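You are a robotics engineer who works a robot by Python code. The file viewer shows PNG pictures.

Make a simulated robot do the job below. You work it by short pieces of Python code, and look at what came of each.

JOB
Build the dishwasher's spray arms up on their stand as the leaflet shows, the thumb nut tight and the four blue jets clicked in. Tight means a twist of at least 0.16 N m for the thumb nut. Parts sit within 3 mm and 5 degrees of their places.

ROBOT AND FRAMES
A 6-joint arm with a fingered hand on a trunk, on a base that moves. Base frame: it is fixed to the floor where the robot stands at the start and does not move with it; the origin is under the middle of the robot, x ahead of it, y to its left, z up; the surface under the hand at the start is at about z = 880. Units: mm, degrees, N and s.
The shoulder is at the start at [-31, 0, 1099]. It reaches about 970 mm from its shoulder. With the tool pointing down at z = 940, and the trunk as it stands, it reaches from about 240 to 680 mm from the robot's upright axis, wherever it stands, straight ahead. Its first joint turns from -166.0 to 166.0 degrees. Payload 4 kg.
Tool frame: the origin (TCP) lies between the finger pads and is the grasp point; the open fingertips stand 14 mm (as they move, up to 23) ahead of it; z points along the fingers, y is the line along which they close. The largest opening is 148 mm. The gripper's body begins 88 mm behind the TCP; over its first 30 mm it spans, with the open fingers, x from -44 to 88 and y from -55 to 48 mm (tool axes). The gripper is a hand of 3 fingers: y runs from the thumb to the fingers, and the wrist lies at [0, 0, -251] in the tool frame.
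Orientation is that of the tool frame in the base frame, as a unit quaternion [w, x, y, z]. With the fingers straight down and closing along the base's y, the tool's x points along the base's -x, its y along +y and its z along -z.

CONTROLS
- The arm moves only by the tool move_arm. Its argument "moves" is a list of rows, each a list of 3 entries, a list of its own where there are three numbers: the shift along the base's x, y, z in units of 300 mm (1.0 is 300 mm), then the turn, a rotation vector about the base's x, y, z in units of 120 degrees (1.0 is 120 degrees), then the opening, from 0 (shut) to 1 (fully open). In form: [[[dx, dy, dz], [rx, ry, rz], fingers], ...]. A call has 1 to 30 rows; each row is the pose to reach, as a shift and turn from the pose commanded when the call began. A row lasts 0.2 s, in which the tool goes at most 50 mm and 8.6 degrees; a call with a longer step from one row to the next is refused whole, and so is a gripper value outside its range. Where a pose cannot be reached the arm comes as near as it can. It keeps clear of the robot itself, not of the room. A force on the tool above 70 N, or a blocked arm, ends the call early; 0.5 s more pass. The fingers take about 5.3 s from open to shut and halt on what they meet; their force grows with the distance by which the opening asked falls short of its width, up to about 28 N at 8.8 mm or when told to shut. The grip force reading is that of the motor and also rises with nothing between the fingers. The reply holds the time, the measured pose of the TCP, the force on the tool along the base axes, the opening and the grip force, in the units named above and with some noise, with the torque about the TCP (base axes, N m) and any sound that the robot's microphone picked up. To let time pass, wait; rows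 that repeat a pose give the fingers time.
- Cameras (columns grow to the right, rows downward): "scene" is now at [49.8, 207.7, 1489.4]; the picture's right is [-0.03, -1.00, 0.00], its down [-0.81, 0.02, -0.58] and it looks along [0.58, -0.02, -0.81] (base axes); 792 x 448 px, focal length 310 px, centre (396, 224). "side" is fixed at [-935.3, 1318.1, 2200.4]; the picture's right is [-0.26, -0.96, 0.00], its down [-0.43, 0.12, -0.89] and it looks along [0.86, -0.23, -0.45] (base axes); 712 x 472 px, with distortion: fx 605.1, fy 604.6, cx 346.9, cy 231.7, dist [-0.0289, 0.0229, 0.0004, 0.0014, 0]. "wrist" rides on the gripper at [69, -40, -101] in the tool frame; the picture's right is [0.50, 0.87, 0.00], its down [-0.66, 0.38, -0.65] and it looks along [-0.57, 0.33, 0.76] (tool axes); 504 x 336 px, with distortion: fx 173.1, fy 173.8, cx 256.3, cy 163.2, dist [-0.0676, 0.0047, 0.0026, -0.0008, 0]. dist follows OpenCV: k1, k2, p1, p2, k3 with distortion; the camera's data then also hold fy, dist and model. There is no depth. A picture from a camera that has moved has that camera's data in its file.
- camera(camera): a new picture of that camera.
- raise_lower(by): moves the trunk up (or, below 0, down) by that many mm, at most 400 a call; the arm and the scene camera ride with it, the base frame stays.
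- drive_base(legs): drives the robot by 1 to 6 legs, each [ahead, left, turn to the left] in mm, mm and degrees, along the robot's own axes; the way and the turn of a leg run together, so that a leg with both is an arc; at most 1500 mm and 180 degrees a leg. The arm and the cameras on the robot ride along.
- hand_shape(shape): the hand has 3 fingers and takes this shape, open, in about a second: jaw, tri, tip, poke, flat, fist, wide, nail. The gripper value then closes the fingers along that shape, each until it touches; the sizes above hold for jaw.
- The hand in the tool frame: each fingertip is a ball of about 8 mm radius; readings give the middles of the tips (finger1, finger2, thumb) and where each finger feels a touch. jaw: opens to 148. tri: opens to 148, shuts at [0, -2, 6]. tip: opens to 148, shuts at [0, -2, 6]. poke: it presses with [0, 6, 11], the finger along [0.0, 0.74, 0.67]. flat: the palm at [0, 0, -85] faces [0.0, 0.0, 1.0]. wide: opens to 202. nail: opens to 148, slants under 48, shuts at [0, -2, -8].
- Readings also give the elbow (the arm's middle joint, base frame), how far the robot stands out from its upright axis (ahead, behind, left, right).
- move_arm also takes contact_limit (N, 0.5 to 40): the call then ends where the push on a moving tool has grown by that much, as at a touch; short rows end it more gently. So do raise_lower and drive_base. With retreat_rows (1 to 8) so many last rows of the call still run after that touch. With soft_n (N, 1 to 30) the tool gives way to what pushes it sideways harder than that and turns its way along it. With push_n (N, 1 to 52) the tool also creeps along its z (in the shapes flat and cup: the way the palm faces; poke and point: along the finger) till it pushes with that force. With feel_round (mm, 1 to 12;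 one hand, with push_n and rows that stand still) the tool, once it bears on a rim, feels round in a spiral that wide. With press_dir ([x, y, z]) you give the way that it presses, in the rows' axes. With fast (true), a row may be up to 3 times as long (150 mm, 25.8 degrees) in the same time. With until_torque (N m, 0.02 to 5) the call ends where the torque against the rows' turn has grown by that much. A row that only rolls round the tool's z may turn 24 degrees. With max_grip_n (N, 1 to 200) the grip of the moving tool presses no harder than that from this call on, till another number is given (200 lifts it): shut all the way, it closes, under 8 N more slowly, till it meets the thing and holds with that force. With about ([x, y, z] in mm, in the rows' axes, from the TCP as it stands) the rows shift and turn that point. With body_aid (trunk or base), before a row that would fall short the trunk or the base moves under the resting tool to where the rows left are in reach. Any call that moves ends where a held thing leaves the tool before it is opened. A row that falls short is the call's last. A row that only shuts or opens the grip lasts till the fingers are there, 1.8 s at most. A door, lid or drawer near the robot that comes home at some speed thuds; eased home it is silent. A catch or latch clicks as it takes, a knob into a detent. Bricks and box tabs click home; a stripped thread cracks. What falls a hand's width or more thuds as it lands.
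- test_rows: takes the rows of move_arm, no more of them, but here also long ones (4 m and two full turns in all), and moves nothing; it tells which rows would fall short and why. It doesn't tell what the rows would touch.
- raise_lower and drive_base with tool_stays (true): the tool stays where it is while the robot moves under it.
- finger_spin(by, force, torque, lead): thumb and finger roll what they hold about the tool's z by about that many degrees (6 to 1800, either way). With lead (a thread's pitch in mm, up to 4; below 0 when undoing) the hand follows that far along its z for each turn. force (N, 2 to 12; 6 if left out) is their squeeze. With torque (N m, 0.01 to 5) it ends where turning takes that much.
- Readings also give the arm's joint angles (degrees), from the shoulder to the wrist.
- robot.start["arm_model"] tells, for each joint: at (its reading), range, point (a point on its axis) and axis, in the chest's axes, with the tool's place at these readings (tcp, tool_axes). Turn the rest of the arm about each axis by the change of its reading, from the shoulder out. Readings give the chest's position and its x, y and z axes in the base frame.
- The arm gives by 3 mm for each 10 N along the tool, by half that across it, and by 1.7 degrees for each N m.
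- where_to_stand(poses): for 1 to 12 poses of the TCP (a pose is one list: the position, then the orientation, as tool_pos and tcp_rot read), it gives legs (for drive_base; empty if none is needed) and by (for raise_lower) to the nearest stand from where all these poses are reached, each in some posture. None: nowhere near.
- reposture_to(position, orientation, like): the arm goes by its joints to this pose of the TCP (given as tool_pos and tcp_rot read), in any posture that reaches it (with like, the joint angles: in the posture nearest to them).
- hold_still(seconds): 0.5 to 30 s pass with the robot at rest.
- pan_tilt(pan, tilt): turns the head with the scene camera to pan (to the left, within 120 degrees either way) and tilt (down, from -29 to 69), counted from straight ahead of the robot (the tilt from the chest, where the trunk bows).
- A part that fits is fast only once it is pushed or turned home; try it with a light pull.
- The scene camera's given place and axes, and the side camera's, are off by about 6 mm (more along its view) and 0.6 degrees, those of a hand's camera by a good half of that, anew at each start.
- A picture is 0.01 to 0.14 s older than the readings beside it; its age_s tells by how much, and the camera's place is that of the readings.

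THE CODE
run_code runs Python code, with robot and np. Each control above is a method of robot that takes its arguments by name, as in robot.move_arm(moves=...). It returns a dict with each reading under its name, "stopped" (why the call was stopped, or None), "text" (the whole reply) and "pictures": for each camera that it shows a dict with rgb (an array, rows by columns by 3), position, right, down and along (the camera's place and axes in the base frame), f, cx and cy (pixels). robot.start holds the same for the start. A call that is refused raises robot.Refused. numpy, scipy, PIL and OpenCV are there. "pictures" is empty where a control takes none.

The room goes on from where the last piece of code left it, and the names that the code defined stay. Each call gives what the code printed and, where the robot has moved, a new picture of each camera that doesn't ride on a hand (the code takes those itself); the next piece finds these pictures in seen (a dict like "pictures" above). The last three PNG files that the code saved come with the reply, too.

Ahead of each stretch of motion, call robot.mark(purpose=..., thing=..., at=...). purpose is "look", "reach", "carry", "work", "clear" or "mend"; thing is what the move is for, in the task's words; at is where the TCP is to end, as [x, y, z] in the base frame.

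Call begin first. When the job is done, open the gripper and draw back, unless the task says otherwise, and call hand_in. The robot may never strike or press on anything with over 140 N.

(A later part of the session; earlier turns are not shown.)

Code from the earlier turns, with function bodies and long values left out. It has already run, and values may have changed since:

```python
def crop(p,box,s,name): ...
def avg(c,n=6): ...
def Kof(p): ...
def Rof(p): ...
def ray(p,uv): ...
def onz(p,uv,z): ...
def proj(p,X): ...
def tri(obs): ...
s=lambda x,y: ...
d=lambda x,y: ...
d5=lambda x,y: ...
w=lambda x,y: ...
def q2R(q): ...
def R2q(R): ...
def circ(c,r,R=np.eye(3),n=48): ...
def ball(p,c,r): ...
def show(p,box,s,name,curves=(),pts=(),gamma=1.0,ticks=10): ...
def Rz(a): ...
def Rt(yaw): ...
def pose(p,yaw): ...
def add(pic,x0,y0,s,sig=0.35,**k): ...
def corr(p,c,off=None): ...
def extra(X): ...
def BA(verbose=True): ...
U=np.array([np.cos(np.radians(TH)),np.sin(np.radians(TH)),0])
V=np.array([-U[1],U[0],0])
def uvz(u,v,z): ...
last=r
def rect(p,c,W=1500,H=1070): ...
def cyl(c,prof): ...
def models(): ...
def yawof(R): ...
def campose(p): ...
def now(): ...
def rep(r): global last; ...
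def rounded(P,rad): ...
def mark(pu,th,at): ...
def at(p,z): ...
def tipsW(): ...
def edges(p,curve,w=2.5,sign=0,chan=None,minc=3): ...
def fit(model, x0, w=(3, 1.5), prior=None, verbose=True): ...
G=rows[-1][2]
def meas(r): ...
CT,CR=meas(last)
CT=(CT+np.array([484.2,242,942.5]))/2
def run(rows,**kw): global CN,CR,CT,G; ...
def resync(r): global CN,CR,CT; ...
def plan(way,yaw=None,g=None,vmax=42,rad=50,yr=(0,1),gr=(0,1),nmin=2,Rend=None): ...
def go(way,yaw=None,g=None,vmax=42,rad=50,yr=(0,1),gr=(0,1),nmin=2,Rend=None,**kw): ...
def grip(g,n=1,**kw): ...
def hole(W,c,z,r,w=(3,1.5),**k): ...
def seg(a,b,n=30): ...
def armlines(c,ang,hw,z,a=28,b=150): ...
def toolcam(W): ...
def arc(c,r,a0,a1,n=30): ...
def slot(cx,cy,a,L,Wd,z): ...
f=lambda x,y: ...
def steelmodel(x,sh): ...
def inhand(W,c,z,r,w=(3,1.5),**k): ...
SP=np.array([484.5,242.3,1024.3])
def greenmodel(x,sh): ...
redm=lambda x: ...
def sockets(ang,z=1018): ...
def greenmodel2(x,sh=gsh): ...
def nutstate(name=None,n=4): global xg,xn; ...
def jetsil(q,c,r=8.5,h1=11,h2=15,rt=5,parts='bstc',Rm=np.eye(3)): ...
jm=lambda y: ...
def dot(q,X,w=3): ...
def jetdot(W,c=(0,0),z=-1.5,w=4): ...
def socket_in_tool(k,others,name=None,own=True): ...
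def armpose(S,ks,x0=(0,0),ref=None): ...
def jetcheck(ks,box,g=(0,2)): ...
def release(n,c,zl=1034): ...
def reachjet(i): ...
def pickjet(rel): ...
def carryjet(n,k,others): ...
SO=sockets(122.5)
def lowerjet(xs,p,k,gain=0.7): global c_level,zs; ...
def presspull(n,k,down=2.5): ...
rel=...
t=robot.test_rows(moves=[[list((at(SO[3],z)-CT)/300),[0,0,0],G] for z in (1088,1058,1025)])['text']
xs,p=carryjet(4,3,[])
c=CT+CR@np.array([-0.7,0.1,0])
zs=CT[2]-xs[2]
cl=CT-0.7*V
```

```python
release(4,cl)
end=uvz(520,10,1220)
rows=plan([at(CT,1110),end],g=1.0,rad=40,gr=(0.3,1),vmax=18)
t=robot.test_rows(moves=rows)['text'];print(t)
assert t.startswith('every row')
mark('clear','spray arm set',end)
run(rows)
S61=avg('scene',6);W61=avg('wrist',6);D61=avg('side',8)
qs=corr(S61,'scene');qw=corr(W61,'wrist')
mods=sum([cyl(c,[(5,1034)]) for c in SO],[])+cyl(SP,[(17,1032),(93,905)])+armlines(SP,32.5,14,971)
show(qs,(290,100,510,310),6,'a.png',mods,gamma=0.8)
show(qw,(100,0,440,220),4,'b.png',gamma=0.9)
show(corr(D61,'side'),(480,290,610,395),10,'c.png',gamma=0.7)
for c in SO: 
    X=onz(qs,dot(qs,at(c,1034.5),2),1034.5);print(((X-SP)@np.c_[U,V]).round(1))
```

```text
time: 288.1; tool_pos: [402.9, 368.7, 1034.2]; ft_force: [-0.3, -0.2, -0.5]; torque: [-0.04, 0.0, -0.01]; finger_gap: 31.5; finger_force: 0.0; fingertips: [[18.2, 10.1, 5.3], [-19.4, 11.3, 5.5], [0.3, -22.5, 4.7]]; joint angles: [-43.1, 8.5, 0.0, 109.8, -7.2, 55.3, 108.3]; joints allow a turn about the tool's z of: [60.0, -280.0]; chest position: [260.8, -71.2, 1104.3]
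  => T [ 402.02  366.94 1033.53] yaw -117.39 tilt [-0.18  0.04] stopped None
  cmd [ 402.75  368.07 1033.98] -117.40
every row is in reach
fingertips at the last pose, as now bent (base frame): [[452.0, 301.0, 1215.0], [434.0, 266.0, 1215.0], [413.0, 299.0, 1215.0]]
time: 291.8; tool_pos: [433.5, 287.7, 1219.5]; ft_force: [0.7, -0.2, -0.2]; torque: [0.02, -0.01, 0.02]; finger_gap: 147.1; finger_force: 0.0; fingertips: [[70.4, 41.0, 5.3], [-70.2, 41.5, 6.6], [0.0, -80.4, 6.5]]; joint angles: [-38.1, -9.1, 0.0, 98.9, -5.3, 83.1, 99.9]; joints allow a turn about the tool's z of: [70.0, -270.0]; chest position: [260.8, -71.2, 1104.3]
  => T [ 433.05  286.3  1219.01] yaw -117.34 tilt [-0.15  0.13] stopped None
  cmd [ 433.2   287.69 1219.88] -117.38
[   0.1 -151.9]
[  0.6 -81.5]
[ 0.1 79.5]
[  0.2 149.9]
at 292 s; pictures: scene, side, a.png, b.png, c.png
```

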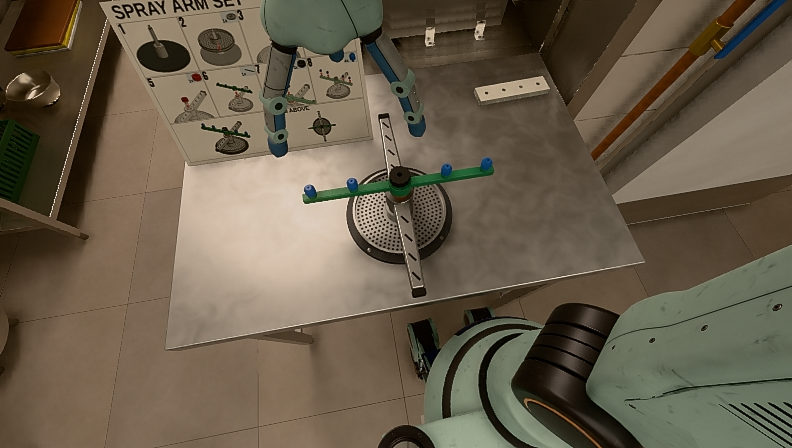

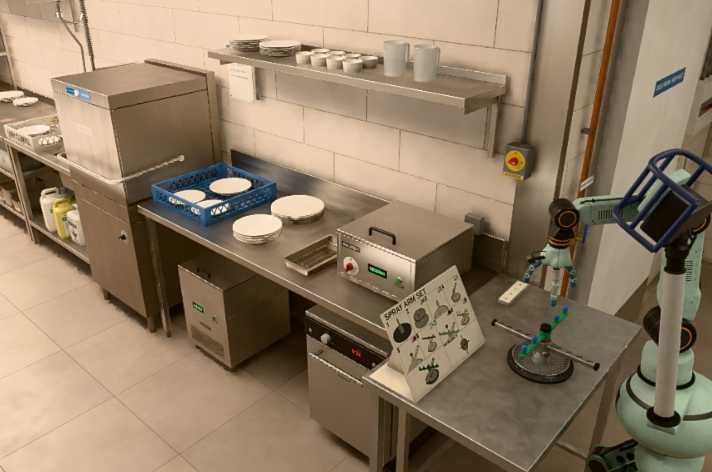

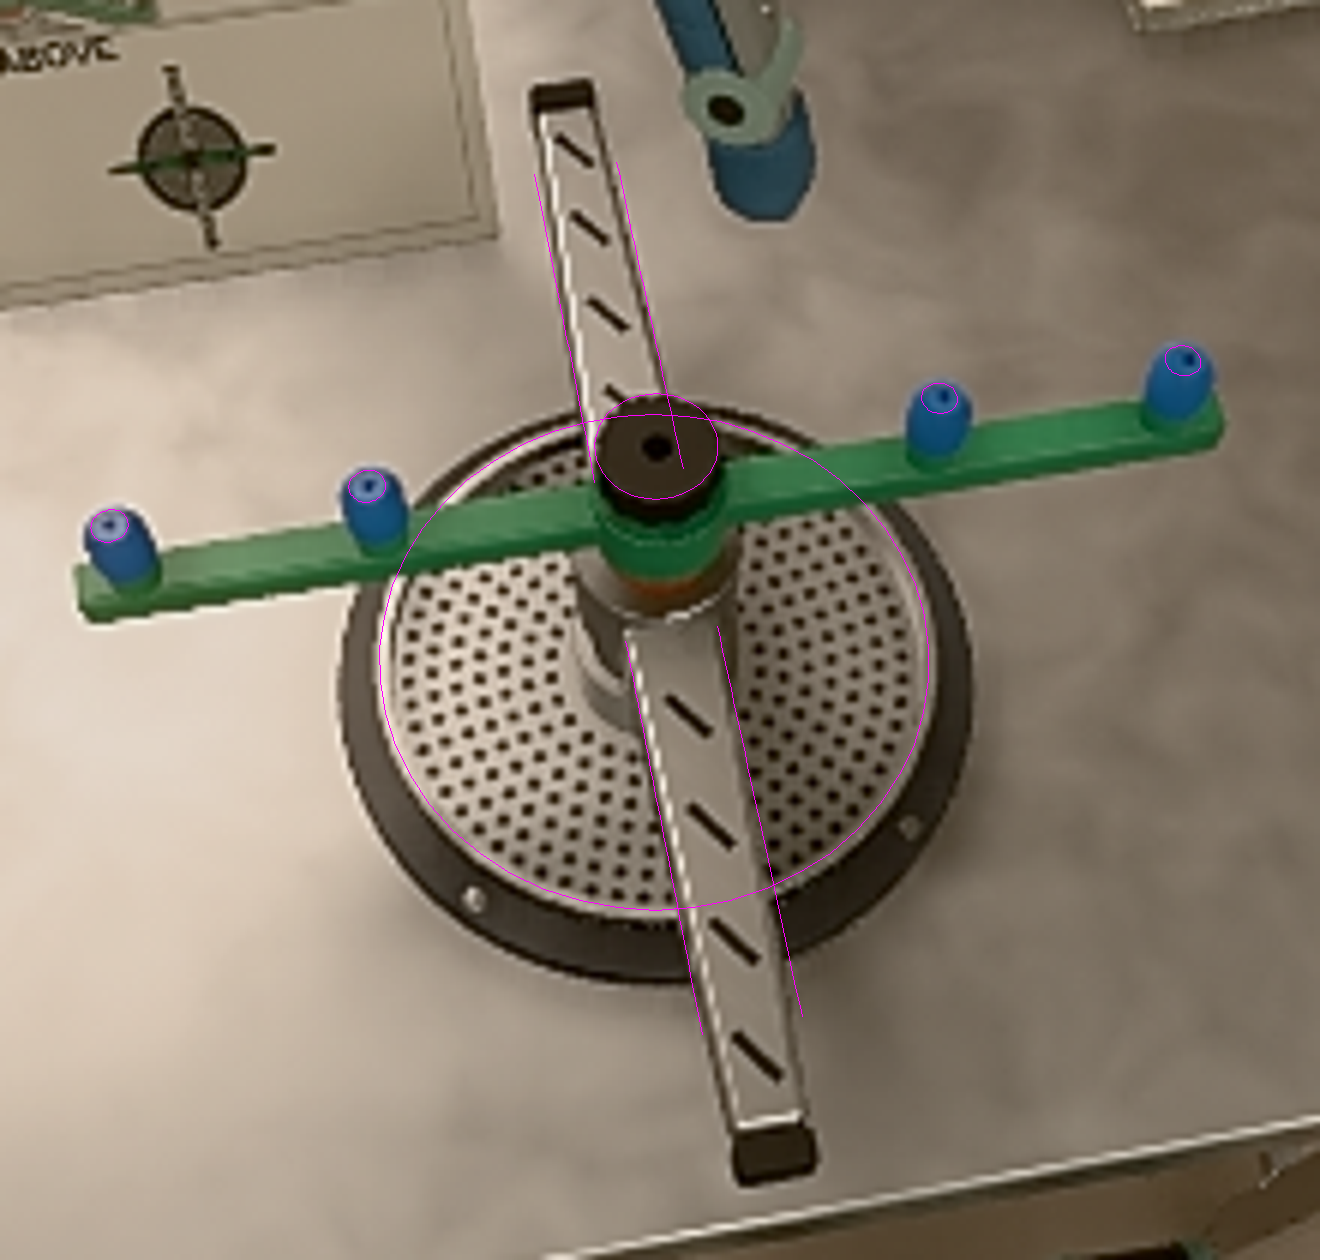

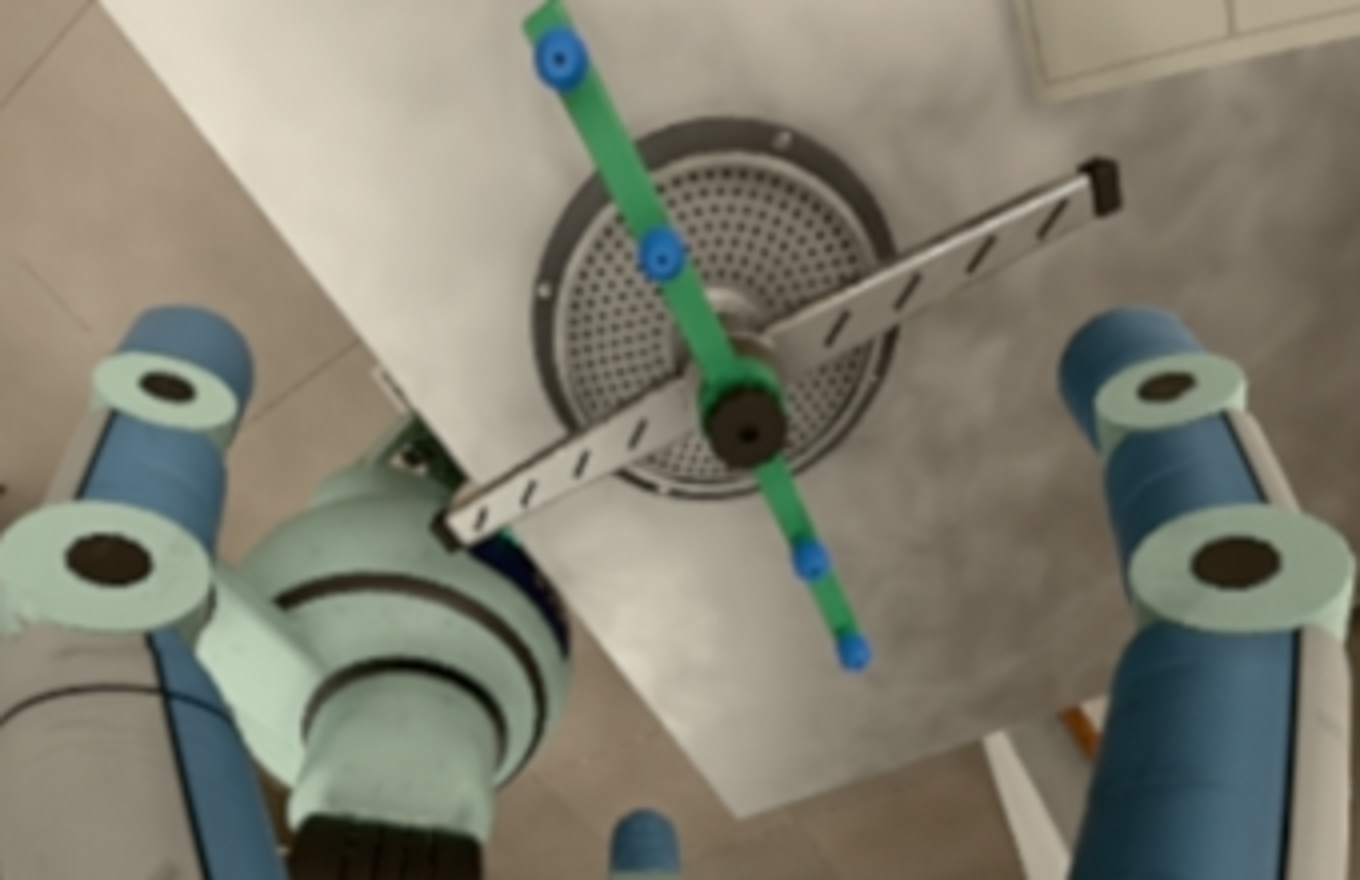

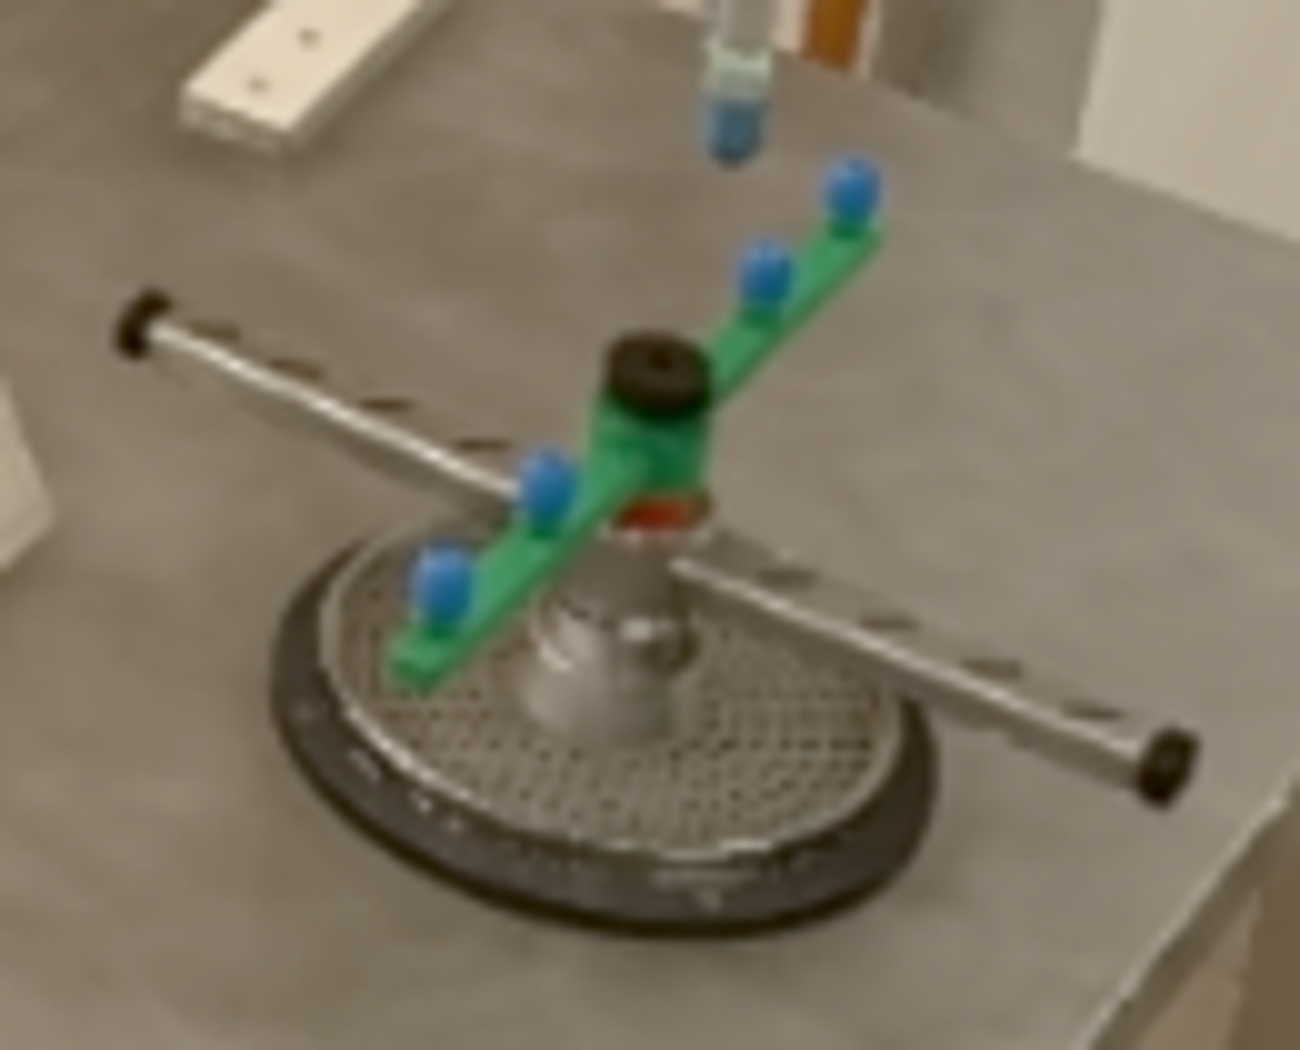

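```python
def knurl(q,a0=None):
    x=fit(lambda x:[(q,circ([x[0],x[1],1032],4.1,n=24),{'minc':1})],SP[:2],w=(3,1.5),verbose=False)
    dv=q['position']-at(x,1032);a=np.degrees(np.arctan2(dv[1],dv[0]))+180
    C=arc(at(x,1032),17,a-80,a+80,120);P,n,ok=edges(q,C,2.0)
    X=np.array([onz(q,u,1032) for u in P[ok]])-at(x,1032);t=np.arctan2(X[:,1],X[:,0]);r=np.hypot(X[:,0],X[:,1]);out=[]
    for m in (10,12,14,16):
        A=np.c_[np.cos(m*t),np.sin(m*t),np.ones_like(t),np.cos(t),np.sin(t),np.cos(2*t),np.sin(2*t)];k=np.linalg.lstsq(A,r,rcond=None)[0]
        out.append((m,round(float(np.hypot(k[0],k[1])),2),round(float(np.degrees(np.arctan2(k[1],k[0]))/m),1)))
    return out
for n in ['W38','W40','W51','W52','W57','W60','W61']: print(n,knurl(corr(globals()[n],'wrist')))
for n in ['S41','S50','S61']: print(n,knurl(corr(globals()[n],'scene')))
```

```text
W38 [(10, 0.16, -13.8), (12, 0.47, 13.2), (14, 0.03, 11.0), (16, 0.02, -4.6)]
W40 [(10, 0.18, -14.5), (12, 0.42, 12.6), (14, 0.03, -1.0), (16, 0.04, -6.8)]
W51 [(10, 0.2, 2.5), (12, 0.16, 8.0), (14, 0.2, 11.5), (16, 0.23, -7.7)]
W52 [(10, 0.32, 0.2), (12, 0.28, 7.7), (14, 0.32, -12.8), (16, 0.28, -5.4)]
W57 [(10, 0.12, -4.9), (12, 0.3, 14.0), (14, 0.05, 4.1), (16, 0.02, -1.7)]
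W60 [(10, 0.25, -10.6), (12, 0.25, 11.6), (14, 0.13, -8.9), (16, 0.13, 5.2)]
W61 [(10, 0.25, -5.5), (12, 0.46, 12.3), (14, 0.23, -10.5), (16, 0.12, 3.8)]
S41 [(10, 0.24, 13.4), (12, 0.38, 10.2), (14, 0.3, -3.7), (16, 0.5, 6.9)]
S50 [(10, 0.32, 7.6), (12, 0.34, 9.3), (14, 0.18, -7.2), (16, 0.25, 8.2)]
S61 [(10, 0.41, 11.0), (12, 0.26, 10.8), (14, 0.26, -3.5), (16, 0.43, 8.1)]
at 292 s; pictures: none, as the robot has not moved
```

Request:
hand_in()

```text
Handed in.
```

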